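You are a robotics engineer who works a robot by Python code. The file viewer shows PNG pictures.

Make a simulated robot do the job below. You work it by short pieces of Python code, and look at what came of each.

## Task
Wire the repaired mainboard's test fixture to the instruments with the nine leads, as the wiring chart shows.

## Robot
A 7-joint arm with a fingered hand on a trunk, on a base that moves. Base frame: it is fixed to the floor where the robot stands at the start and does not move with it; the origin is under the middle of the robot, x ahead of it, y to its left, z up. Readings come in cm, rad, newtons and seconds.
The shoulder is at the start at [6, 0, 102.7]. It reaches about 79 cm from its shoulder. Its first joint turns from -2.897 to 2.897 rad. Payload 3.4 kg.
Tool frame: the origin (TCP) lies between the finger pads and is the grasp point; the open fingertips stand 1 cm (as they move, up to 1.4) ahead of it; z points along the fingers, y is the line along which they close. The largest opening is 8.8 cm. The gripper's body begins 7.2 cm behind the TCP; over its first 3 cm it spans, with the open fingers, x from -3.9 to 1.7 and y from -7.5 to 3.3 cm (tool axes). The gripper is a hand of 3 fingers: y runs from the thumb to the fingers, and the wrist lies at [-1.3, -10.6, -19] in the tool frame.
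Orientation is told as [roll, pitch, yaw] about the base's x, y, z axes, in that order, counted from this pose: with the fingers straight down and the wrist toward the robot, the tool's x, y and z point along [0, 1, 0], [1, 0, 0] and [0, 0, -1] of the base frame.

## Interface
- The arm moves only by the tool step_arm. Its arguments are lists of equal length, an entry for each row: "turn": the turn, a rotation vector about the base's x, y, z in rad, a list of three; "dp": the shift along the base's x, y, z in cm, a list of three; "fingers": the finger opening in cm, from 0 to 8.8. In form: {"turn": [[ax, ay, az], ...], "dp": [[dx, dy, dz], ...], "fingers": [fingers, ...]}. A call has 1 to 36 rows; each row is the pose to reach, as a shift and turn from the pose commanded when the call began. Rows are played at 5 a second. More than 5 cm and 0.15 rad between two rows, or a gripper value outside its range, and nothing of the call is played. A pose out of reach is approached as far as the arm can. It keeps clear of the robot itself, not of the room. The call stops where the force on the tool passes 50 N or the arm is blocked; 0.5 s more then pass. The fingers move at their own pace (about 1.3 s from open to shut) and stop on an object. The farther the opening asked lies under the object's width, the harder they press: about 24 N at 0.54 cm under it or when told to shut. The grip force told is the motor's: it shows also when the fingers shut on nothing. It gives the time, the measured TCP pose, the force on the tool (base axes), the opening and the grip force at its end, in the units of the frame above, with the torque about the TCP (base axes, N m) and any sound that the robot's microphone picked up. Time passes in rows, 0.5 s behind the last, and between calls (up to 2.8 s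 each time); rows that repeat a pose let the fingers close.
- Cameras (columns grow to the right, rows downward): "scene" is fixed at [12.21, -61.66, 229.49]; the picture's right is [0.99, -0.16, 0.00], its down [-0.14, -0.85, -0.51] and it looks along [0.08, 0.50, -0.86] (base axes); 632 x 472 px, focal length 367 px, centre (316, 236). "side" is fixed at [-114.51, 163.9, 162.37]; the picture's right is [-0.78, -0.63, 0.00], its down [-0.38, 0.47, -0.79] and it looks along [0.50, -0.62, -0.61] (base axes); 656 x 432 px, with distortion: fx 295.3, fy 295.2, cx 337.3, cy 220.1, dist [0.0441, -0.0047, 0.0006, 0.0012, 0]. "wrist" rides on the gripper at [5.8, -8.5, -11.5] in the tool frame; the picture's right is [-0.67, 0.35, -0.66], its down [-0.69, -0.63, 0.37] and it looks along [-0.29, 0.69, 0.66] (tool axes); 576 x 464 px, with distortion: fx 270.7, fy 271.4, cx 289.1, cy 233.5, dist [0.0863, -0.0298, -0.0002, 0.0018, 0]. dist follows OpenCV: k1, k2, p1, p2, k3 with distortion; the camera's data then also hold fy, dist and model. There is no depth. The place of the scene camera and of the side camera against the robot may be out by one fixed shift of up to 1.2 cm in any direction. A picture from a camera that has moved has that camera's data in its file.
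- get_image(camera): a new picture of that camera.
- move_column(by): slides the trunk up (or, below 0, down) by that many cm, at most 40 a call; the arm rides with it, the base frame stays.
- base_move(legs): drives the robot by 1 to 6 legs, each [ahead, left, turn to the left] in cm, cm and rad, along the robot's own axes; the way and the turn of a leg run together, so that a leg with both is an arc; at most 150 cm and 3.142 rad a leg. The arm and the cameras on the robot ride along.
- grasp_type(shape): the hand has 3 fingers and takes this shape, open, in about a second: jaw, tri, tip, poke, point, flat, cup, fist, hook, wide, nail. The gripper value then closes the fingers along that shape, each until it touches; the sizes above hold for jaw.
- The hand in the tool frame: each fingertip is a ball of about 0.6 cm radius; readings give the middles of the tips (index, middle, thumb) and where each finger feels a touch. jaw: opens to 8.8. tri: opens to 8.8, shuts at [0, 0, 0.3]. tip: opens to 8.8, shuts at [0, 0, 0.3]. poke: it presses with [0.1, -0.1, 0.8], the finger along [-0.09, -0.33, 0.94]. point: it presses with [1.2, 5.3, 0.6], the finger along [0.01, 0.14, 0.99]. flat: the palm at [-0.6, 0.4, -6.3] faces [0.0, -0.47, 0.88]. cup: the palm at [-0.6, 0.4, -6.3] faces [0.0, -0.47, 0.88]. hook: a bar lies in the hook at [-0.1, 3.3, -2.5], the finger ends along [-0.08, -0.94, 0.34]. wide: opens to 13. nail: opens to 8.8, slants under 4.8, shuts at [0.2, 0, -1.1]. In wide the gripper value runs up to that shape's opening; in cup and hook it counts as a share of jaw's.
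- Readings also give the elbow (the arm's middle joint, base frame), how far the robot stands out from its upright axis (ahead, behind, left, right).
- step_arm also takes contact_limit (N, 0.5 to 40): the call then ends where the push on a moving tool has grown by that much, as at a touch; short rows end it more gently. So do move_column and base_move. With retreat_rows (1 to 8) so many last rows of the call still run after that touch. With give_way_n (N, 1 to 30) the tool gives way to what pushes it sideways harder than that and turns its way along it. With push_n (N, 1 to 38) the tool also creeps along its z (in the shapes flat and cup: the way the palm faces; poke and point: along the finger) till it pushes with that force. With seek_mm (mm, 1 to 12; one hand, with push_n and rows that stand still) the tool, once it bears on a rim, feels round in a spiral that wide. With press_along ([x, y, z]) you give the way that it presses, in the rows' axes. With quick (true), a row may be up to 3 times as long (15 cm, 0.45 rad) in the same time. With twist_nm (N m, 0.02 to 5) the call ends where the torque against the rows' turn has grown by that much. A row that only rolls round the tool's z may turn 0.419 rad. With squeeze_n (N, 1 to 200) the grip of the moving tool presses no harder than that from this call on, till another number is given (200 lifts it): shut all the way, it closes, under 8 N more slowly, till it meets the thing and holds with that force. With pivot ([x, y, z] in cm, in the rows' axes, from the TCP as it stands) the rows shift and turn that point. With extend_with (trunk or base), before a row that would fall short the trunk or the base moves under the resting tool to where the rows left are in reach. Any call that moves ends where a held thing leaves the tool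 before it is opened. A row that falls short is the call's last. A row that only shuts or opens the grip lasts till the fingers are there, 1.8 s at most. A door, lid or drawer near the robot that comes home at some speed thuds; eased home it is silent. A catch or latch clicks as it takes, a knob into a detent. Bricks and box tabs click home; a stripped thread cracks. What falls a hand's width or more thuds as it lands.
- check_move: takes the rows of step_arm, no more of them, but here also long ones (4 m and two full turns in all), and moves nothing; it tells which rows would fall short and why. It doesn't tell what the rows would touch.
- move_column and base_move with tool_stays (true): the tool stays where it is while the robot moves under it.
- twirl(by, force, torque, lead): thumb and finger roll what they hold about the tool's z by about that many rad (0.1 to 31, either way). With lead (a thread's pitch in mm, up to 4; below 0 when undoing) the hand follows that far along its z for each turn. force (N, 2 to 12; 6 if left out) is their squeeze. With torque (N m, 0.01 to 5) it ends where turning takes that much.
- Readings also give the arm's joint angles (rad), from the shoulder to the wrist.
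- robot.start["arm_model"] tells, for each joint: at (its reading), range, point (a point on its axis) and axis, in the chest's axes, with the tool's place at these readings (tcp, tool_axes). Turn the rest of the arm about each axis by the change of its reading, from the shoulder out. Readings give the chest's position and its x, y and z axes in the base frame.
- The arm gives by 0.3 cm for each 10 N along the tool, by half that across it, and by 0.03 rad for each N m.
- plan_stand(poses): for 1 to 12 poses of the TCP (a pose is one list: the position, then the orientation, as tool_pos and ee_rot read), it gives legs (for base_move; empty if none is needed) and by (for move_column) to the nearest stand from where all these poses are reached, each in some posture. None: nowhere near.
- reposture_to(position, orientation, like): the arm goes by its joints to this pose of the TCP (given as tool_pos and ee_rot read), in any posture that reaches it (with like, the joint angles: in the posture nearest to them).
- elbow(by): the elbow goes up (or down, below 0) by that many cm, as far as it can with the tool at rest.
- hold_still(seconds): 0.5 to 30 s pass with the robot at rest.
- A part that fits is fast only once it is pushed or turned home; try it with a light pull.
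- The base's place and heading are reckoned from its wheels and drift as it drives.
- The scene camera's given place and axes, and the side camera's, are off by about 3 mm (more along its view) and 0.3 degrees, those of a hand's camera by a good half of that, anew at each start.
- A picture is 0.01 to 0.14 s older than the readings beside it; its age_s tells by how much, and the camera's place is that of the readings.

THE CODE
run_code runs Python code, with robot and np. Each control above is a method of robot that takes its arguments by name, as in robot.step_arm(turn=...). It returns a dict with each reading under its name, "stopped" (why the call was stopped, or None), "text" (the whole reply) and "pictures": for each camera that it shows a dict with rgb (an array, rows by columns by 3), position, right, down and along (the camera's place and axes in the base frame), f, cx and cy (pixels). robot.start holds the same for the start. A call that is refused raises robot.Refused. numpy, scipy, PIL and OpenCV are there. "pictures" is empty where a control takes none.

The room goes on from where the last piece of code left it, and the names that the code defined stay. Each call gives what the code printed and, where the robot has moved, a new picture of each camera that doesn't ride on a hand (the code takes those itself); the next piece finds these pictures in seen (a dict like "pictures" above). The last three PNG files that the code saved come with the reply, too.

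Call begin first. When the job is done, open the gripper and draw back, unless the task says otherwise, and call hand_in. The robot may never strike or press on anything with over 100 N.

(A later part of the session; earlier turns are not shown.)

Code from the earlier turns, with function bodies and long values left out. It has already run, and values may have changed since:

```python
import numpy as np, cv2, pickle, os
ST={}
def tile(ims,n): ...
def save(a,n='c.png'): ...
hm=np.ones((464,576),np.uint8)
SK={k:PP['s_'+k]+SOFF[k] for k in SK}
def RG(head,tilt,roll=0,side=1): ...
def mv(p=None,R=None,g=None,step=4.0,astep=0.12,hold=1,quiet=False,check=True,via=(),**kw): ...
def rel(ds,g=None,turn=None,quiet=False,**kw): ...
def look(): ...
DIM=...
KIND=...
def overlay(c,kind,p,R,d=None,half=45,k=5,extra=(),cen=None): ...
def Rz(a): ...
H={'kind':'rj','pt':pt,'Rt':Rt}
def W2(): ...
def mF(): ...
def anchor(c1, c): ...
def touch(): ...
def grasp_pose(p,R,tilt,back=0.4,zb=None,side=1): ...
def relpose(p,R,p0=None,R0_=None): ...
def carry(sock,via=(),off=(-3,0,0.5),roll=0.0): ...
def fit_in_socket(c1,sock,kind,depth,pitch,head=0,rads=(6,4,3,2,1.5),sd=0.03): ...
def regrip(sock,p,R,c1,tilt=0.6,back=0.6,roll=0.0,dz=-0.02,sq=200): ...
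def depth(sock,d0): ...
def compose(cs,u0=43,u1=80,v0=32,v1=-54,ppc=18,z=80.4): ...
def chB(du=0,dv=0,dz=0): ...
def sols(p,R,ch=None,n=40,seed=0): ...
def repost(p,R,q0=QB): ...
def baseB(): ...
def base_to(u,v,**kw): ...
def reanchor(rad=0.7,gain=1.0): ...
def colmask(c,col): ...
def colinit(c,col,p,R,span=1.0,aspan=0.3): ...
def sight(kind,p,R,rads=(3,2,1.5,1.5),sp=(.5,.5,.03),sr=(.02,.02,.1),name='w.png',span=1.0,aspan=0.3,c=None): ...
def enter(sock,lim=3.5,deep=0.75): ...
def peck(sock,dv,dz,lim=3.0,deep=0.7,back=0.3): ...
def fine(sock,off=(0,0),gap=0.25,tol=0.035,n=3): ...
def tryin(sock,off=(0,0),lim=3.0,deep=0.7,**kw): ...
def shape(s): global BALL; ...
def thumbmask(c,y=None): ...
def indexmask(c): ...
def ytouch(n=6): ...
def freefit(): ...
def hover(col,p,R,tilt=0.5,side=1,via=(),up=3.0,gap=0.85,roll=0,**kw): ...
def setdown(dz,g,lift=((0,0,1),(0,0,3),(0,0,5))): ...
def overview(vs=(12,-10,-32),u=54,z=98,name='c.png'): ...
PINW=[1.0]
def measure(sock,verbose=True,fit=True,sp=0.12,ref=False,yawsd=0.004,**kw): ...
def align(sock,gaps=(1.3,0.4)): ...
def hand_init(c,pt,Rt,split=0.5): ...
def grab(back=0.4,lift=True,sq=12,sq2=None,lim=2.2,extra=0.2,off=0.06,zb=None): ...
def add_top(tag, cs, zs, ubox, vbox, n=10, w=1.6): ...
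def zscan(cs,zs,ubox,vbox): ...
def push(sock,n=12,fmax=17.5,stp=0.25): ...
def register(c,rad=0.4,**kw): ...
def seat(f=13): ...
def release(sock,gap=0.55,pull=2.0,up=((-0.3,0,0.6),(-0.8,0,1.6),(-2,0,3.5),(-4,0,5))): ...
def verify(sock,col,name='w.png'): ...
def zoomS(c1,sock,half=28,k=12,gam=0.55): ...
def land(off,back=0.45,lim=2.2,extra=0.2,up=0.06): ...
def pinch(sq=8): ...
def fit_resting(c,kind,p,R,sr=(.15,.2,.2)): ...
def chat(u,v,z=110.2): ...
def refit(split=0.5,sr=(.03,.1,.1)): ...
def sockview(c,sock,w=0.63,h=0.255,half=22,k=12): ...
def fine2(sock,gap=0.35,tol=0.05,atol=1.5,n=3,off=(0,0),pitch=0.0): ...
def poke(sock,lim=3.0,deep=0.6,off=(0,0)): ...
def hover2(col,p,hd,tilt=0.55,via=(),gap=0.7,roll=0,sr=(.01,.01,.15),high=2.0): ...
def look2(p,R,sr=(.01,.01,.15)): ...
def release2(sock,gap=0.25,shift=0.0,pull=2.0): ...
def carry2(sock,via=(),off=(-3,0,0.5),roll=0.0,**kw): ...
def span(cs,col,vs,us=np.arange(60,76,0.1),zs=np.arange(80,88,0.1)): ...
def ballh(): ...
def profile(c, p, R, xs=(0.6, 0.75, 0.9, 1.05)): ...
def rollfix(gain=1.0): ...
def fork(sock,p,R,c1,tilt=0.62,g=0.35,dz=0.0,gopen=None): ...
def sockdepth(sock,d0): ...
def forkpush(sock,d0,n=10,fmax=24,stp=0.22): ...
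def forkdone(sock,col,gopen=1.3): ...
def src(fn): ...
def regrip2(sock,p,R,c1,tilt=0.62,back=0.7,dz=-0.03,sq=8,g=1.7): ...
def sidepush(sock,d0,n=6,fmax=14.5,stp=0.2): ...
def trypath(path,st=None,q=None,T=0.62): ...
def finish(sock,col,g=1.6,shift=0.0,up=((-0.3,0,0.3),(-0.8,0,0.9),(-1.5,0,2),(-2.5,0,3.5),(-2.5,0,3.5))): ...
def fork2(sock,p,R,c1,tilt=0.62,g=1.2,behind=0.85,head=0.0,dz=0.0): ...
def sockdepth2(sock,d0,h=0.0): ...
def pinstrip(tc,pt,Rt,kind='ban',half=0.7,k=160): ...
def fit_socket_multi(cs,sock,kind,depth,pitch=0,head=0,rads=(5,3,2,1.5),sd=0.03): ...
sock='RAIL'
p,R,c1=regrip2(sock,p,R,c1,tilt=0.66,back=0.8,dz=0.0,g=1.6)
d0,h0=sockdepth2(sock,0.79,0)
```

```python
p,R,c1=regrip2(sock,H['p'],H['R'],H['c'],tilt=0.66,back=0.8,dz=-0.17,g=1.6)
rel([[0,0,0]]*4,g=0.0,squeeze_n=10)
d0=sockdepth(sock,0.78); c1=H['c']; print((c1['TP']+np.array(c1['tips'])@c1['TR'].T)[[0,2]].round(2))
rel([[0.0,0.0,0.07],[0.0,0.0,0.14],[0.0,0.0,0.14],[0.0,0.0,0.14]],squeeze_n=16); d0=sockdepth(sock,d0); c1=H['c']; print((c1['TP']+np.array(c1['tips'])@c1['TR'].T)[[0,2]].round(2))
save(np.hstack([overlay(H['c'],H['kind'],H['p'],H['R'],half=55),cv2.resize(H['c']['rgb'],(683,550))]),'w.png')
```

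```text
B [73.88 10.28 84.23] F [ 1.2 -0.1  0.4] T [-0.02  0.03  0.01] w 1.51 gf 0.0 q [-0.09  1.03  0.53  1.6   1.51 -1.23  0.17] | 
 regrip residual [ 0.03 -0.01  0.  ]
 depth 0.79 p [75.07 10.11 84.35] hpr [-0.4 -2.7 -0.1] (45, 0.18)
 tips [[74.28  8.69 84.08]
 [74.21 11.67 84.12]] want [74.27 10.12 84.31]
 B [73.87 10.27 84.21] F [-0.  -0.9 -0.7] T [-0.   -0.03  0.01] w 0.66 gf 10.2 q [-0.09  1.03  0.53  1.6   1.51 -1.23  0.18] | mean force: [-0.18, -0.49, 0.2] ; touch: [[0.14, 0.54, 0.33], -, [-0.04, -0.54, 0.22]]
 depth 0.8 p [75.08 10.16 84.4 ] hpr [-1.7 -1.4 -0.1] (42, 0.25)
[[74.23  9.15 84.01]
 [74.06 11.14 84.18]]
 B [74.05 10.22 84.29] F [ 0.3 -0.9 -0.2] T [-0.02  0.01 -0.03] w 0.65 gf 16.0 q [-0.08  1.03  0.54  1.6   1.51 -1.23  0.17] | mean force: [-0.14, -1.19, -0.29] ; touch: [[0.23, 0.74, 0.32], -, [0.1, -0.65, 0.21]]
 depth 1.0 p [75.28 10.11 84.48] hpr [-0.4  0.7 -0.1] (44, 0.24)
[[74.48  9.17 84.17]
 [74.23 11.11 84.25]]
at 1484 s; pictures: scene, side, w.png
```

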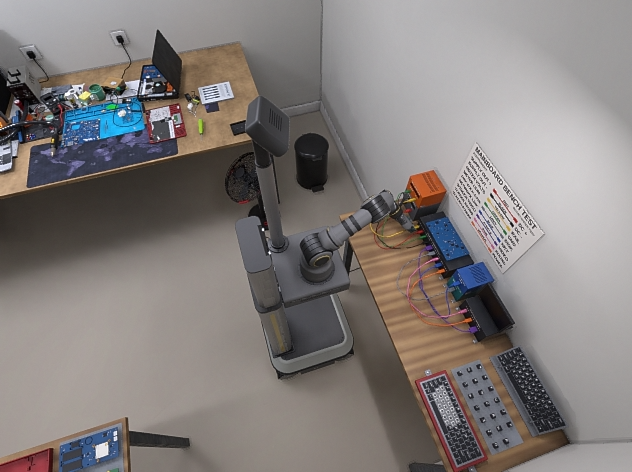

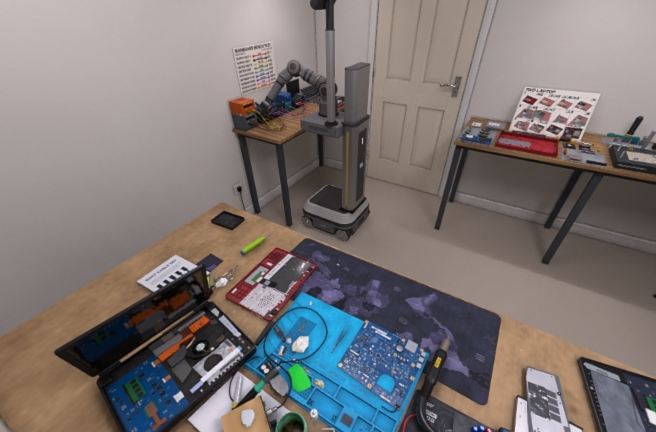

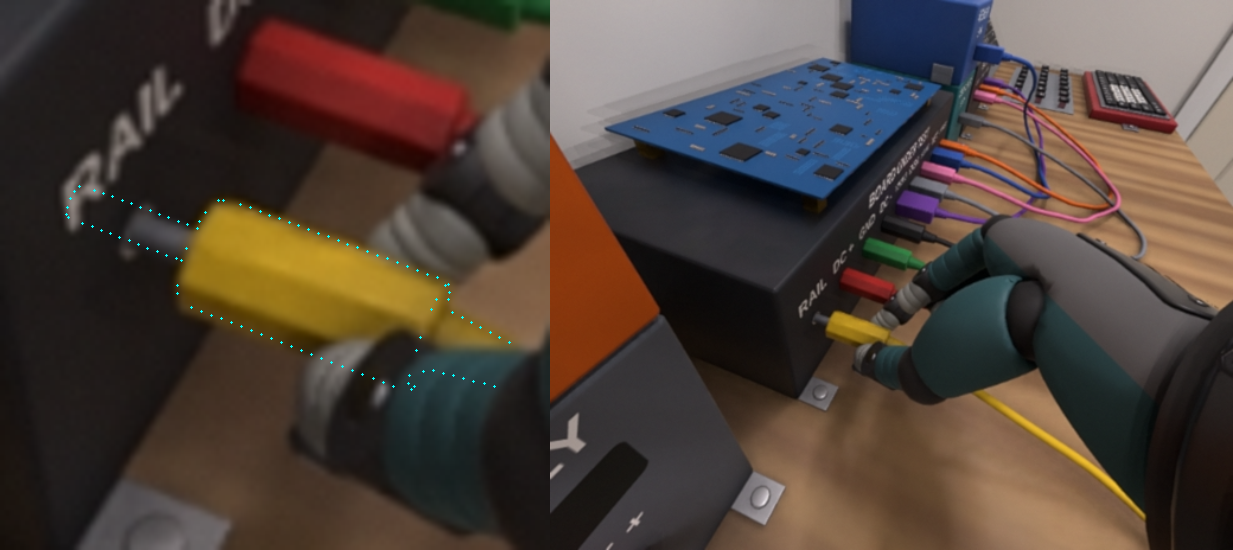

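```python
rel([[0,-0.02,0]]*3,g=0.0,squeeze_n=200)
sn,d0=sidepush(sock,0.8,n=8)
```

```text
B [74.08 10.25 84.3 ] F [-0.5 -0.5  0.7] T [0.   0.   0.01] w 0.55 gf 24.2 q [-0.08  1.03  0.54  1.6   1.51 -1.23  0.17] | mean force: [0.63, -0.52, -0.36] ; touch: [[0.09, 0.65, 0.29], -, [0.05, -0.57, 0.24]]
 F [-2.9 -0.5 -0. ] [[0.04, 0.75, 0.3], None, [-0.06, -0.65, 0.2]] 0.55 23.9 None  depth 0.86 p [75.13 10.07 84.48] hpr [ 0.5  0.5 -0.1] (42, 0.37)
 F [-3.4 -0.7  0. ] [[0.08, 0.63, 0.27], None, [0.03, -0.62, 0.14]] 0.55 23.9 None  depth 1.03 p [75.3  10.1  84.47] hpr [-0.5  0.4 -0.1] (40, 0.23)
 F [-5.6 -1.2 -0.1] [[0.13, 0.78, 0.24], None, [0.0, -0.62, 0.19]] 0.55 23.7 None  depth 1.07 p [75.35 10.08 84.5 ] hpr [ 0.4  1.3 -0.1] (44, 0.3)
 F [-7.8 -1.2 -0.4] [[0.13, 0.74, 0.25], None, [-0.14, -0.6, 0.24]] 0.55 23.9 None  depth 1.18 p [75.46 10.05 84.47] hpr [ 1.   0.2 -0.1] (43, 0.35)
 F [-10.4  -0.6  -0.6] [[0.08, 0.59, 0.35], None, [-0.03, -0.6, 0.25]] 0.56 23.5 None  depth 1.25 p [75.53 10.05 84.47] hpr [ 1.1  0.3 -0.1] (40, 0.28)
 F [-10.   -0.5  -0.3] [[0.18, 0.62, 0.29], None, [0.0, -0.67, 0.17]] 0.56 24.3 snap  depth 1.55 p [75.82 10.07 84.49] hpr [ 0.2  0.8 -0.1] (39, 0.34)
[[75.03  9.26 84.17]
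 [74.96 10.95 84.33]]
at 1491 s; pictures: scene, side, w.png
```

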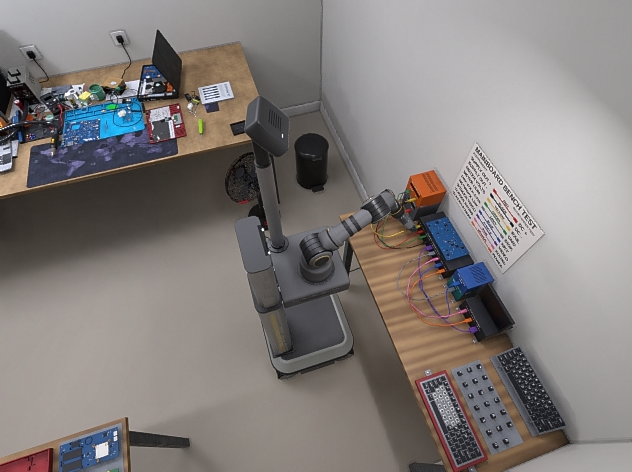

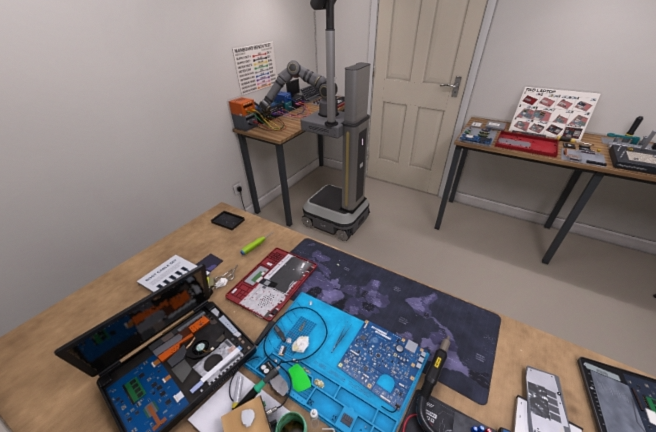

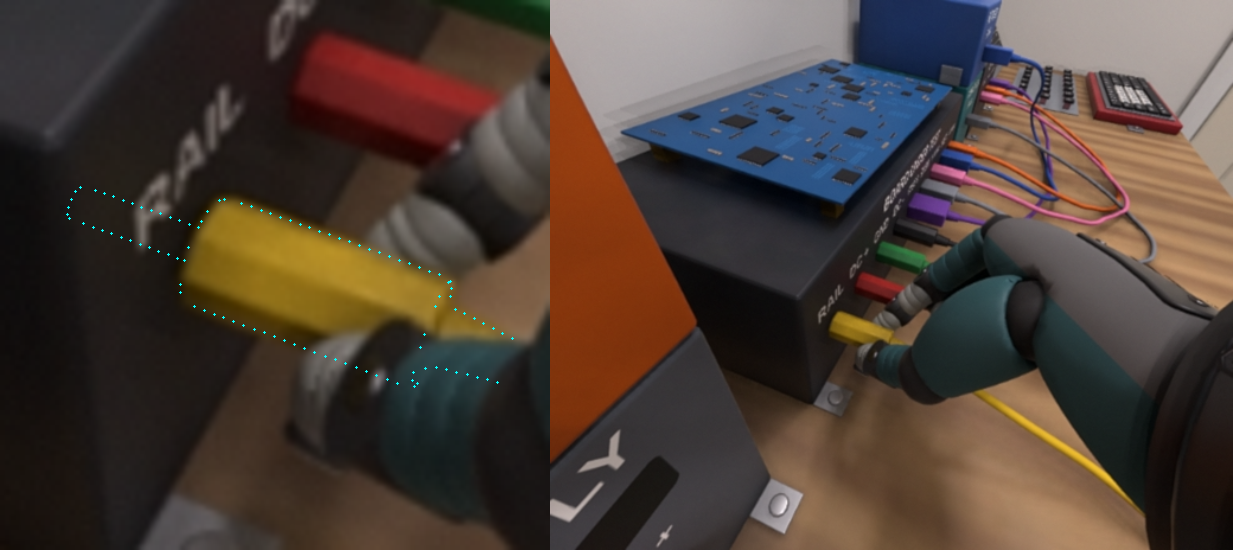

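```python
finish(sock,'yellow',g=1.5,shift=0.08,up=((-0.4,0,0.1),(-0.9,0,0.4),(-1.5,0,1.2),(-2.5,0,2.5),(-3.5,-0.5,3.5),(-3.5,-0.5,3.5)))
```

```text
seat [-9.3 -1.2 -0.3]
 seat [-11.1  -0.3  -1.5]
 seat [-14.2  -0.2  -0.3]
 depth 1.69 p [75.97 10.06 84.45] hpr [ 0.8 -0.5 -0.1] (41, 0.46)
pull test [ 2.4  0.4 -1.3] None
 depth 1.69 p [75.97 10.09 84.48] hpr [-0.7  0.5 -0.1] (44, 0.47)
 B [74.81 10.32 84.45] F [-0.6 -0.  -0.2] T [0.   0.01 0.01] w 1.46 gf 0.1 q [-0.09  1.04  0.53  1.56  1.51 -1.23  0.15] | mean force: [-0.19, -0.04, 0.11]
 B [71.17  9.75 87.74] F [-0.1 -0.6  0. ] T [ 0.01 -0.02 -0.01] w 1.45 gf 0.1 q [-0.04  0.87  0.58  1.78  1.56 -1.24  0.2 ] | 
register n 25 d [-0.018 -0.081  0.205] mrad [-0.1  1.  -0.8]
 gap to the front -0.06 (64, 0.69)
at 1502 s; pictures: scene, side, w.png
```

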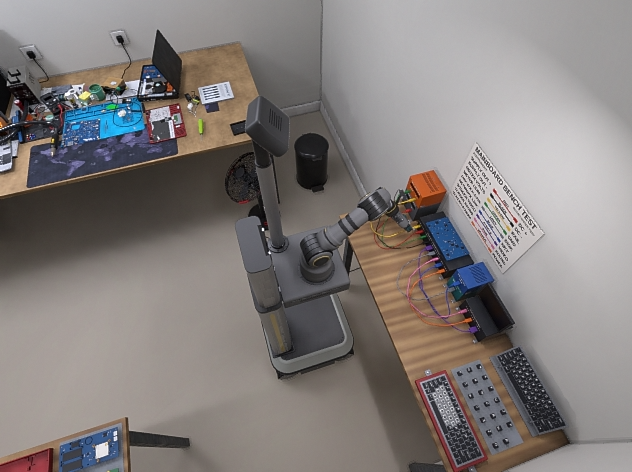

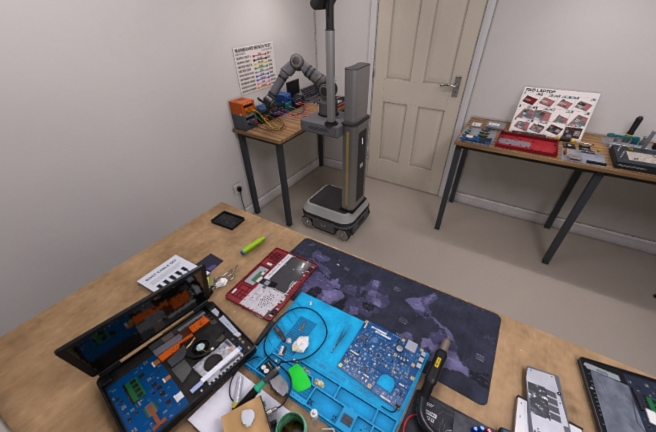

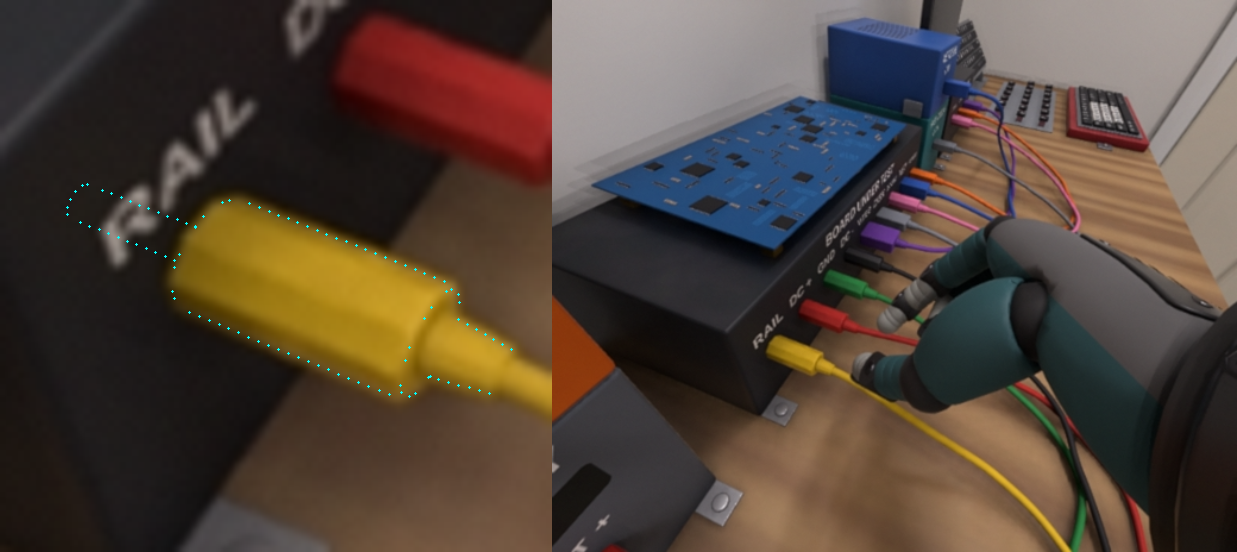

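```python
COL={'OUT-':'black','OUT+':'red','COM':'green','VOLTS':'yellow','RAIL':'yellow','DC+':'red','GND':'green','DC-':'black','VIDEO':'purple','DISK':'grey','SOUND':'pink','NET':'blue','POWER':'orange','DATA':'grey','LINK':'blue','sSOUND':'pink','sPOWER':'orange','sVIDEO':'purple'}
CV={}
def shot(name,P,h=0.0,via=(),T=0.62):
    mv(np.array(P,float),RG(h,T),via=via,hold=3,quiet=True)
    c1=register(look(),verbose=False,sp=0.2)[0]; c1['pmask']=thumbmask(c1)|hm if False else hm; CV[name]=c1; return c1
def check(sock,names):
    kind=KIND[COL[sock]]; H['col']=COL[sock]; PINW[0]=0; print('%-7s'%sock,'full',DIM[kind][3],end='')
    try: p,R=fit_socket_multi([CV[n] for n in names],sock,kind,DIM[kind][3]-0.03,rads=(3,2,1.5,1.5))
    finally: PINW[0]=1
    o=overlay(CV[names[0]],kind,SK[sock]-[DIM[kind][0]/2,0,0],np.eye(3),half=36,k=5).copy(); cv2.putText(o,sock,(5,20),0,0.7,(255,255,255),2); return o
shot('a',(70.3,6.5,89)); shot('b',(70.3,1,89)); shot('c',(70.3,-4.5,89)); shot('d',(70.3,-10,89)); shot('e',(70.3,-14.5,89.5))
ims=[check('RAIL',['a']),check('DC+',['a','b']),check('GND',['a','b']),check('DC-',['b','a']),check('VIDEO',['b','c']),check('DISK',['c','b']),check('SOUND',['c','d']),check('NET',['d','c']),check('POWER',['d','e'])]
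save(tile(ims,3),'w.png')
```

```text
RAIL    full 1.64 depth 1.69 p [75.97 10.1  84.48] hpr [-0.2  1.   0.3] (61, 0.63)
DC+     full 1.64 depth 1.65 p [75.92  7.09 84.47] hpr [-0.   0.6  0.7] (131, 0.32)
GND     full 1.64 depth 1.69 p [75.96  4.07 84.45] hpr [-0.2 -0.2  0.1] (130, 0.33)
DC-     full 1.64 depth 1.67 p [75.95  1.07 84.41] hpr [ 0.3 -1.6 -0. ] (83, 0.23)
VIDEO   full 0.9 depth 0.89 p [75.91 -1.95 84.48] hpr [ 1.1  0.6 -0.9] (238, 0.28)
DISK    full 0.85 depth 0.81 p [75.88 -4.88 84.47] hpr [-2.2  0.8 -0.9] (195, 0.31)
SOUND   full 1.35 depth 1.38 p [75.95 -7.98 84.44] hpr [ 0.4 -0.8 -0.1] (117, 0.29)
NET     full 1.25 depth 1.23 p [ 75.9  -10.99  84.48] hpr [ 1.4  1.  -0.2] (231, 0.23)
POWER   full 0.65 depth 0.66 p [ 75.93 -13.95  84.46] hpr [-0.5  0.2 -0.1] (190, 0.2)
at 1507 s; pictures: scene, side, w.png
```

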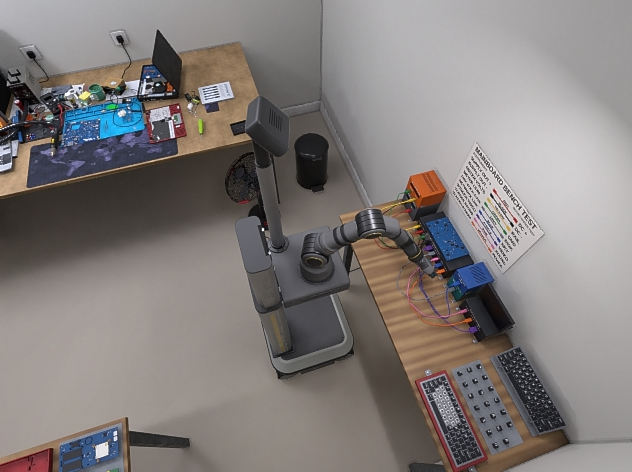

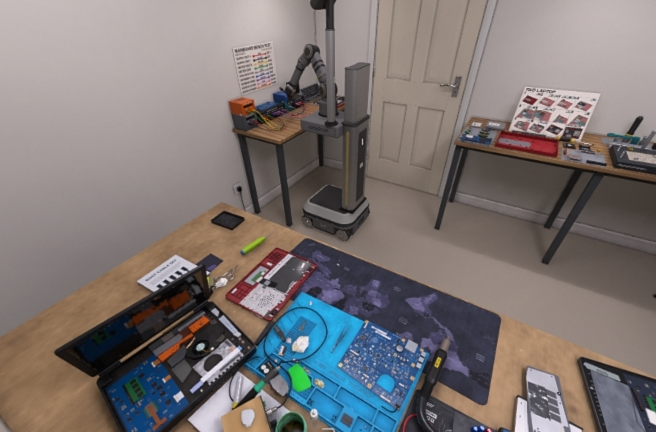

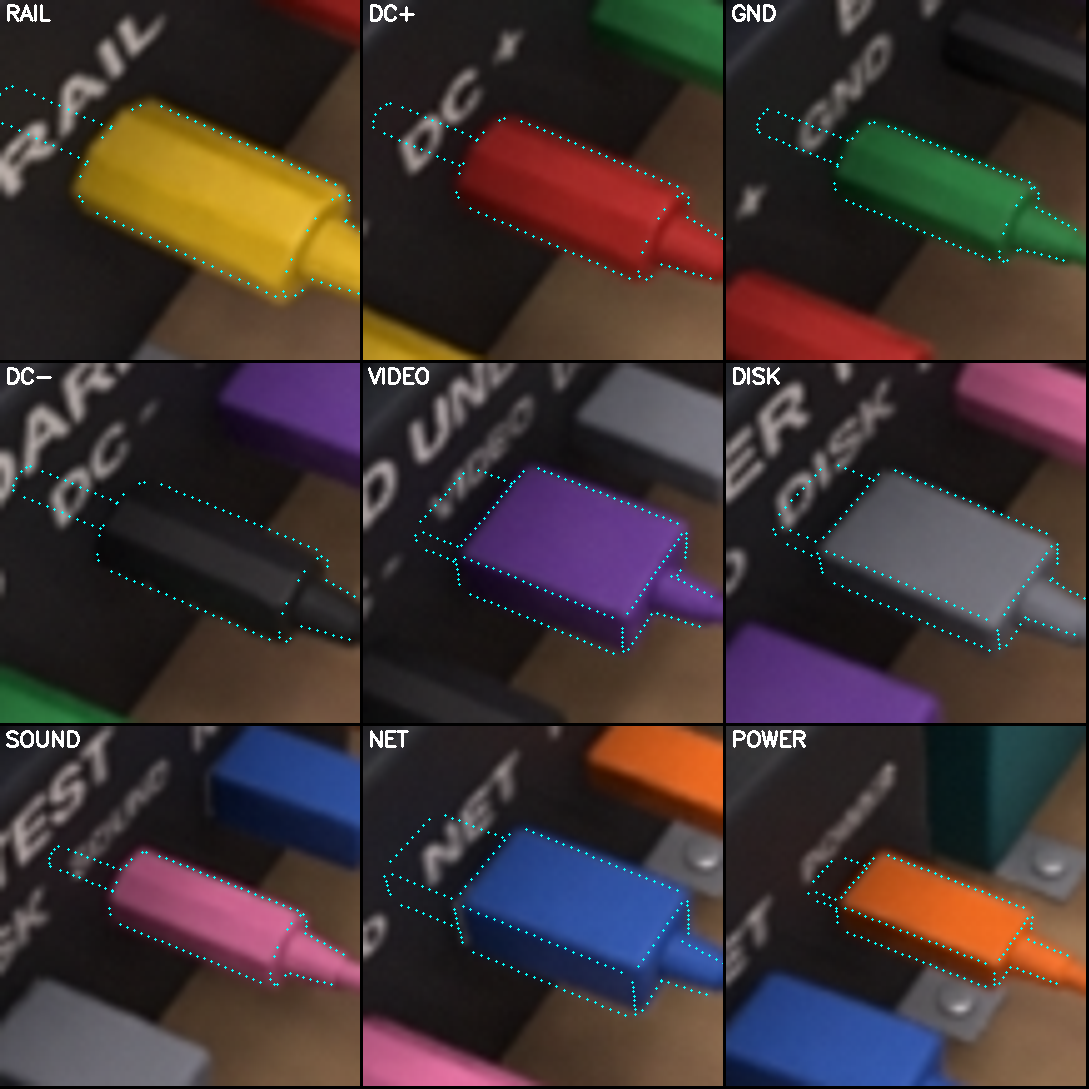

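```python
shot('f',(69.5,-15.5,90.5))
shot('g',(69.5,-22,97.5),via=[(np.array([69,-15.5,97.5]),RG(0,0.62))])
shot('h',(69.5,-33,91),via=[(np.array([69,-34,98.0]),RG(0,0.62))])
shot('i',(70,-38.5,89.5))
ims=[check('DATA',['f','e']),check('LINK',['g','f']),check('sSOUND',['h','i']),check('sPOWER',['i','h']),check('sVIDEO',['i','h'])]
save(tile(ims+[cv2.resize(CV['h']['rgb'][:,56:520],(360,360))],3),'w.png')
```

```text
DATA    full 0.85 depth 0.81 p [ 75.88 -22.97  84.44] hpr [ 0.3 -0.1 -0.4] (200, 0.26)
LINK    full 1.25 depth 1.25 p [ 75.91 -22.97  90.68] hpr [ 0.3  0.7 -0.1] (219, 0.22)
sSOUND  full 1.35 depth 1.4 p [ 75.97 -33.    84.42] hpr [ 0.4 -1.7  0.2] (112, 0.41)
sPOWER  full 0.65 depth 0.65 p [ 75.93 -36.9   84.52] hpr [-3.4  2.9 -0.6] (181, 0.4)
sVIDEO  full 0.9 depth 0.92 p [ 75.94 -40.94  84.42] hpr [-2.2 -1.2  0. ] (231, 0.21)
at 1512 s; pictures: scene, side, w.png
```

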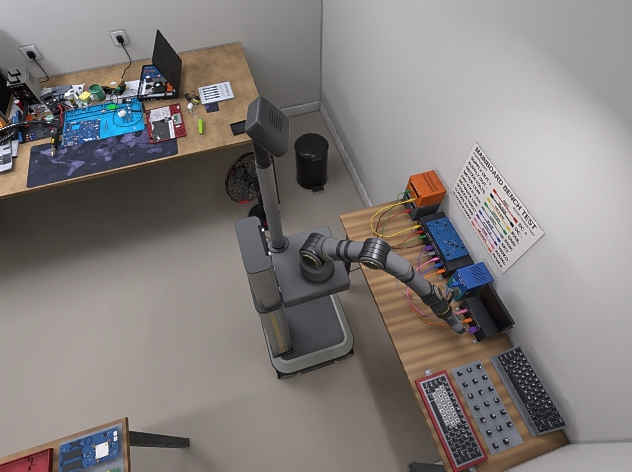

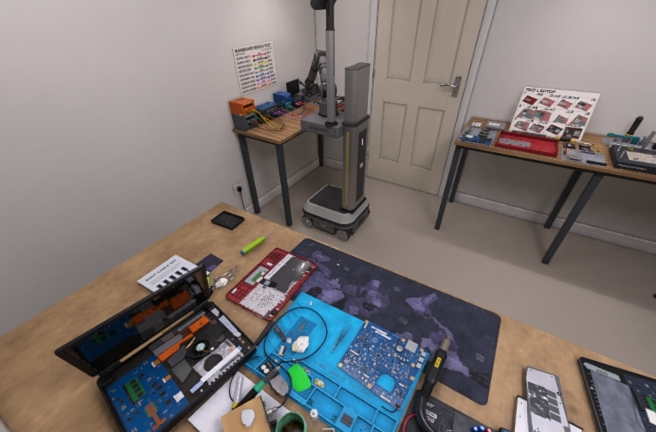

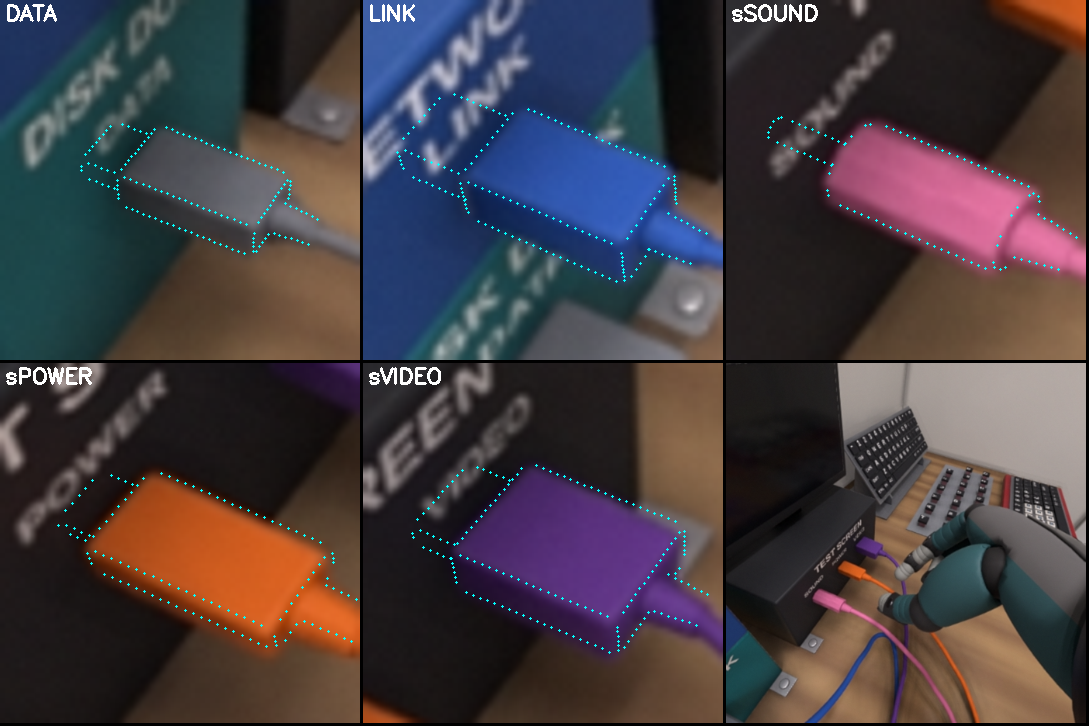

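```python
mv(np.array([66,-10,100.0]),RG(0,0.62),via=[(np.array([67,-37,99.0]),RG(0,0.62))],quiet=True)
shot('j',(69.5,16,98.5),via=[(np.array([66,8,100.0]),RG(0,0.62))])
shot('k',(69.5,22,98.5))
shot('l',(68,31.5,89.5),via=[(np.array([67,31,98.5]),RG(0,0.62))])
ims=[check('VOLTS',['j','k']),check('COM',['k','l']),check('OUT-',['l','k']),check('OUT+',['l','k'])]
save(np.hstack([tile(ims,2),cv2.resize(CV['l']['rgb'],(900,tile(ims,2).shape[0]))]),'w.png')
```

```text
VOLTS   full 1.64 depth 1.59 p [75.87 19.61 93.27] hpr [-0.5  2.9  0.1] (140, 0.36)
COM     full 1.64 depth 1.64 p [75.91 24.61 93.21] hpr [-0.1  0.6  0.2] (135, 0.19)
OUT-    full 1.64 depth 1.65 p [75.92 24.64 84.47] hpr [-0.4  0.8  0.1] (133, 0.11)
OUT+    full 1.64 depth 1.63 p [75.9  19.63 84.49] hpr [-1.1  1.4  0.1] (131, 0.16)
at 1520 s; pictures: scene, side, w.png
```

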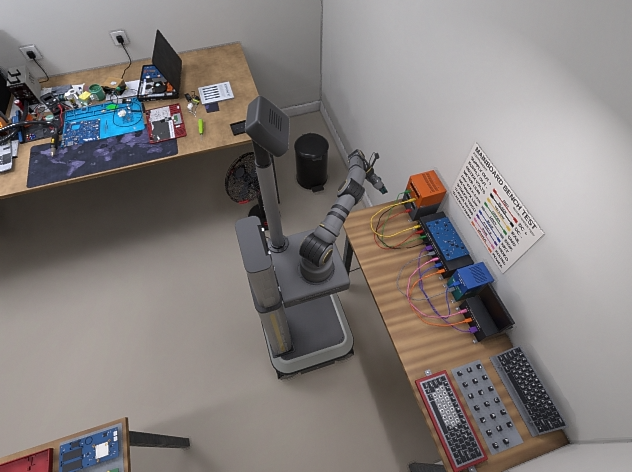

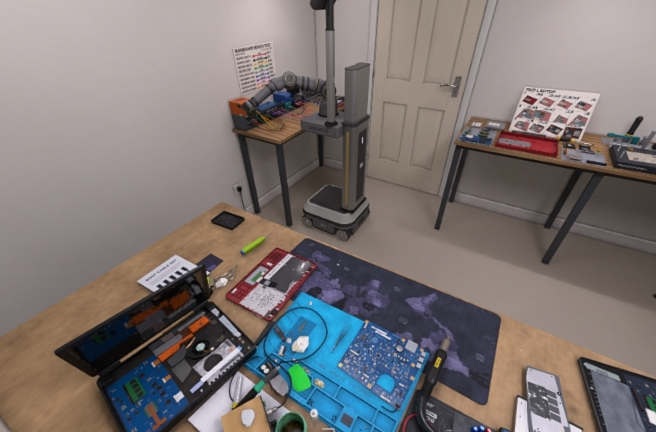

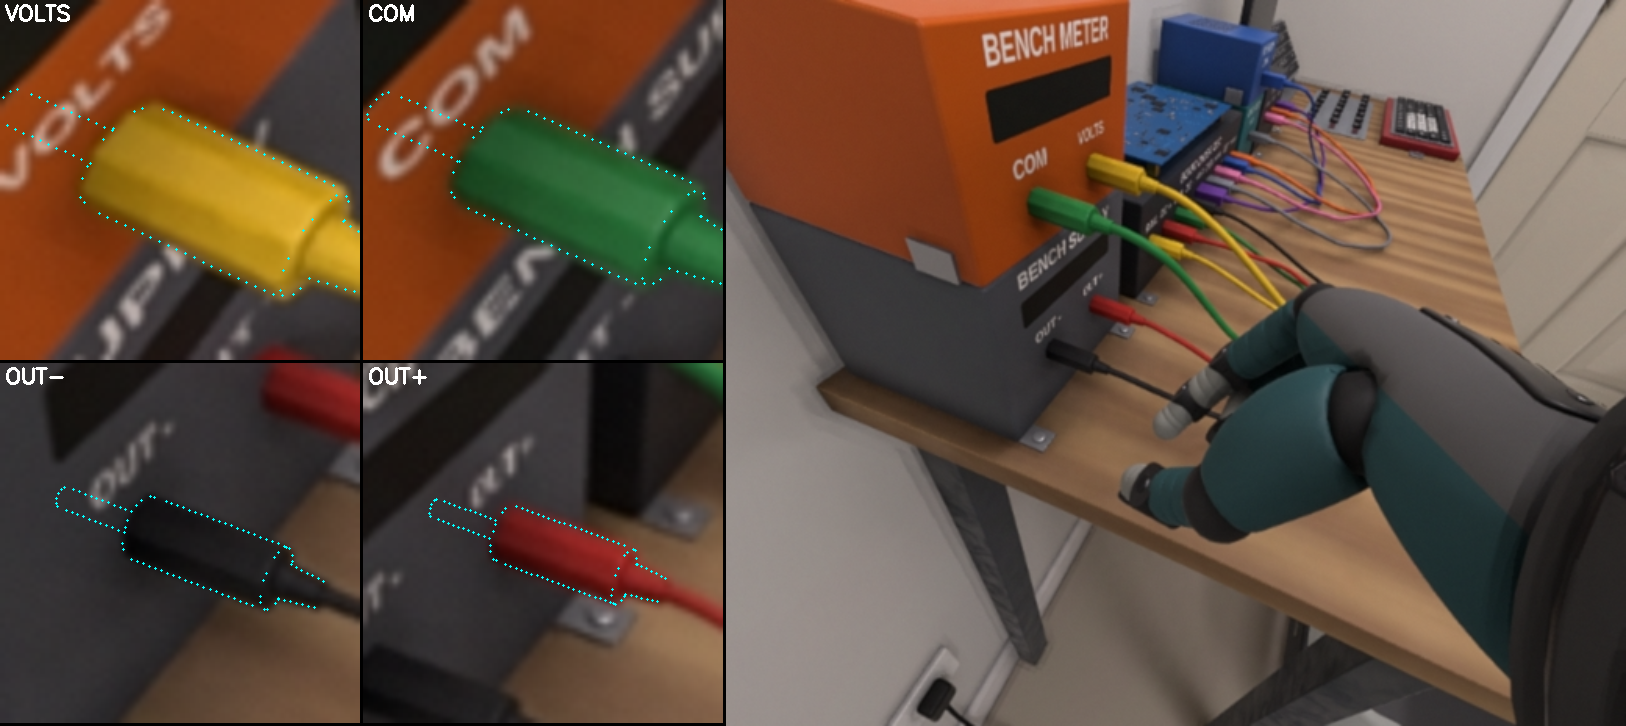

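```python
mv(np.array([64,14,108.0]),RG(0.2,0.62),via=[(np.array([66,31,99.0]),RG(0,0.62)),(np.array([64,26,105.0]),RG(0,0.62))],g=6.0,quiet=True)
base_to(4,0,tool_stays=True)
mv(np.array([58,4,114.0]),RG(np.radians(50),0.95),hold=3,g=8.8)
c=look(); save(cv2.resize(c['rgb'],None,fx=2,fy=2,interpolation=cv2.INTER_CUBIC),'w.png')
```

```text
B [ 64.22  14.01 107.98] F [ 1.   0.  -0.3] T [0.   0.01 0.01] w 6.09 gf 0.0 q [-0.06  0.59  0.63  1.41  1.88 -1.26 -0.55] | 
 base (array([ 3.798, -0.006]), np.float64(-0.0012135831833027244))
 B [ 57.75   3.97 113.96] F [-0.9 -0.1  0.5] T [-0.   -0.01  0.02] w 8.17 gf 0.2 q [ 1.65  0.64  1.87  2.17  1.44 -0.39 -0.76] | mean force: [-0.27, -0.13, 0.37]
at 1529 s; pictures: scene, side, w.png
```

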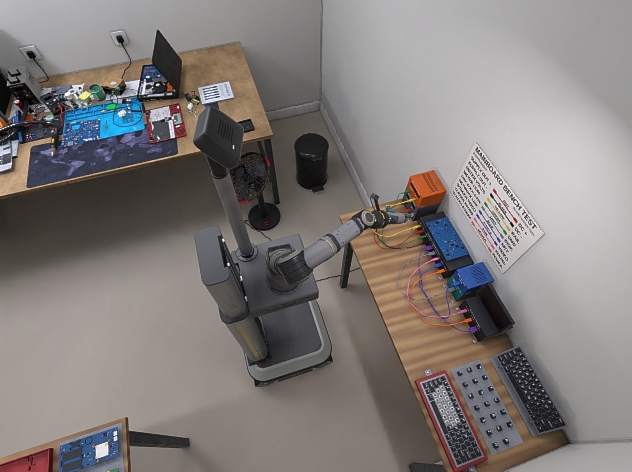

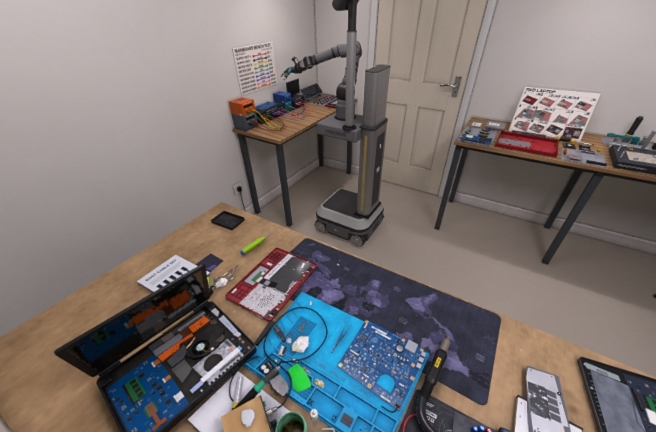

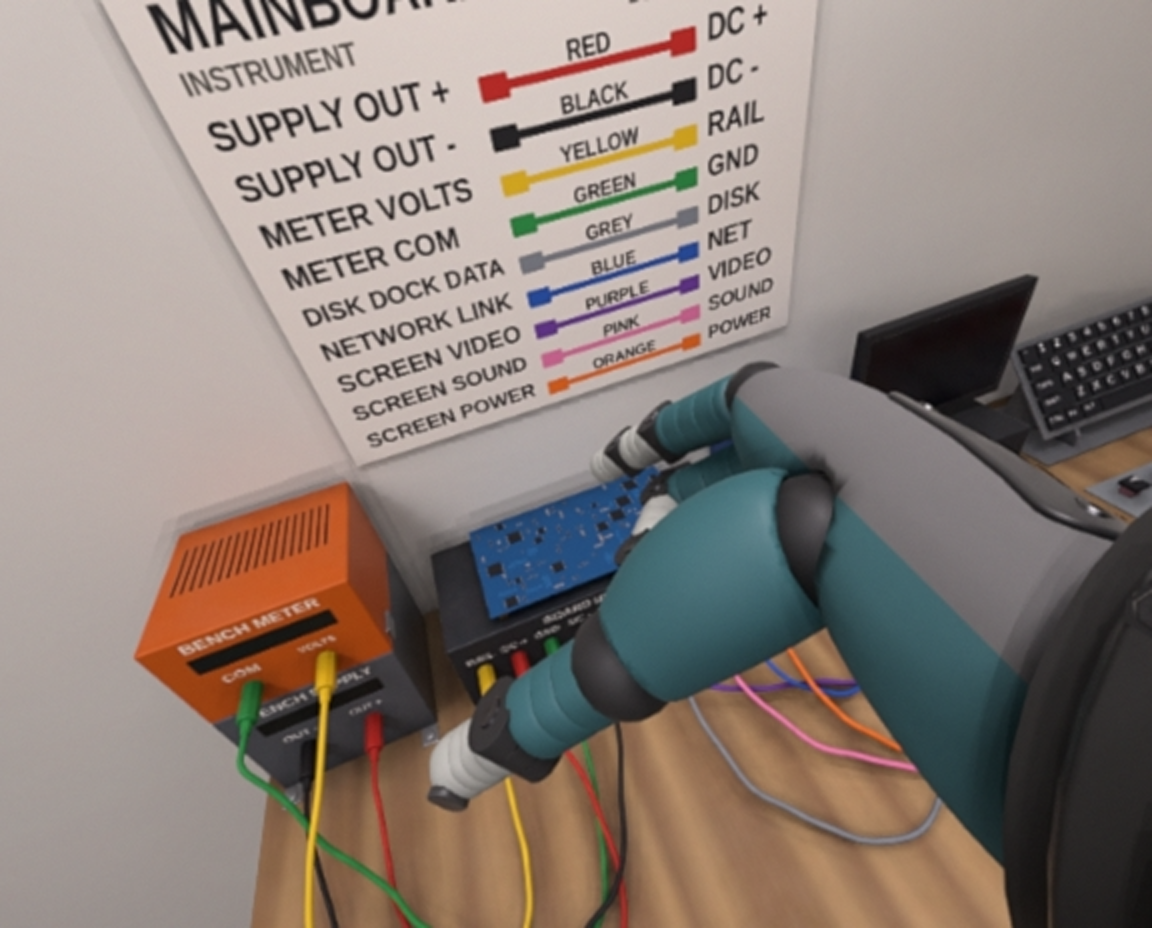

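```python
base_to(-4,0)
r=robot.hold_still(seconds=5); print(r.get('heard'), r['gripper_width'])
s=robot.get_image(camera='scene')['pictures']['scene']['rgb']
save(cv2.resize(s[160:400,320:540],None,fx=4,fy=4,interpolation=cv2.INTER_CUBIC),'v.png')
s0=robot.start['pictures']['scene']['rgb']
save(np.hstack([cv2.resize(x[130:472,320:600],None,fx=2.5,fy=2.5,interpolation=cv2.INTER_CUBIC) for x in(s0,s)]),'w.png')
```

```text
B [ 50.09   3.89 114.06] F [ 1.   0.  -0.3] T [ 0.01 -0.01  0.  ] w 8.17 gf 0.1 q [ 1.65  0.64  1.87  2.17  1.44 -0.4  -0.76] | 
 base (array([-3.963, -0.118]), np.float64(0.0007864168166972774))
None 8.17
at 1538 s; pictures: scene, side, v.png, w.png
```

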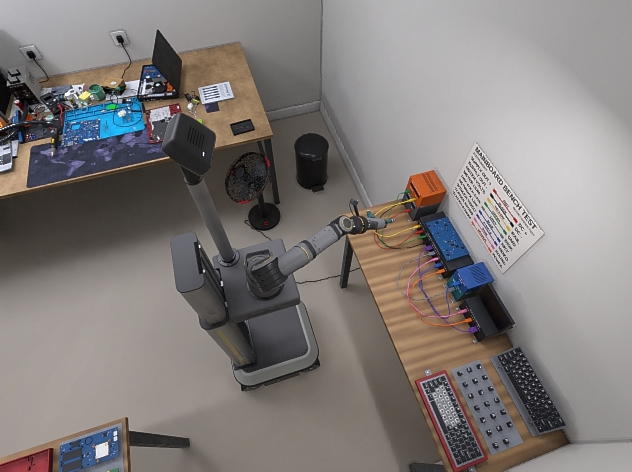

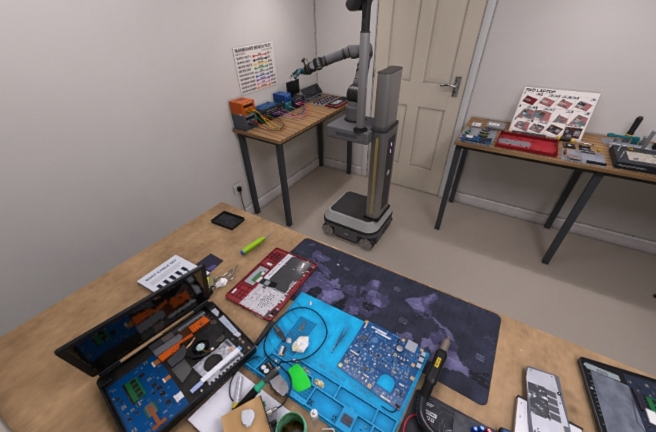

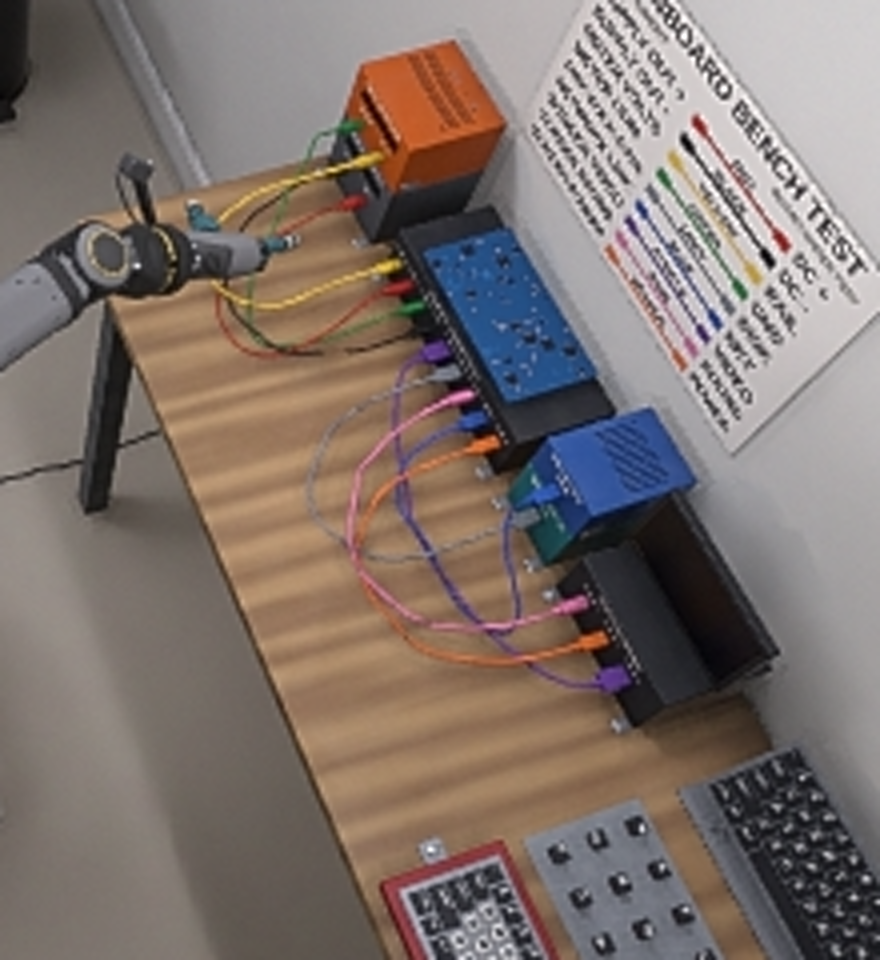

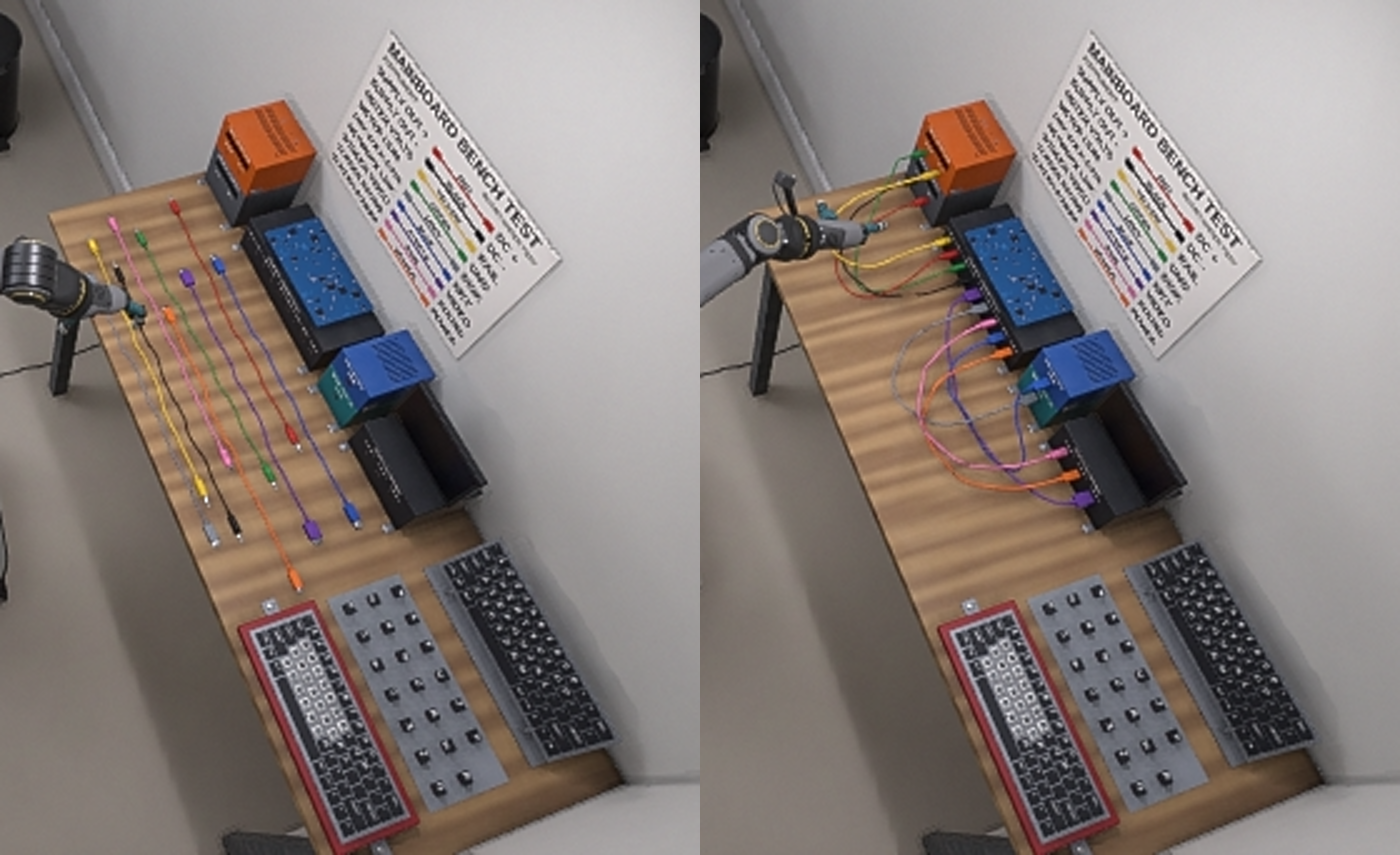

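Request:
hand_in()

```text
Handed in.
```

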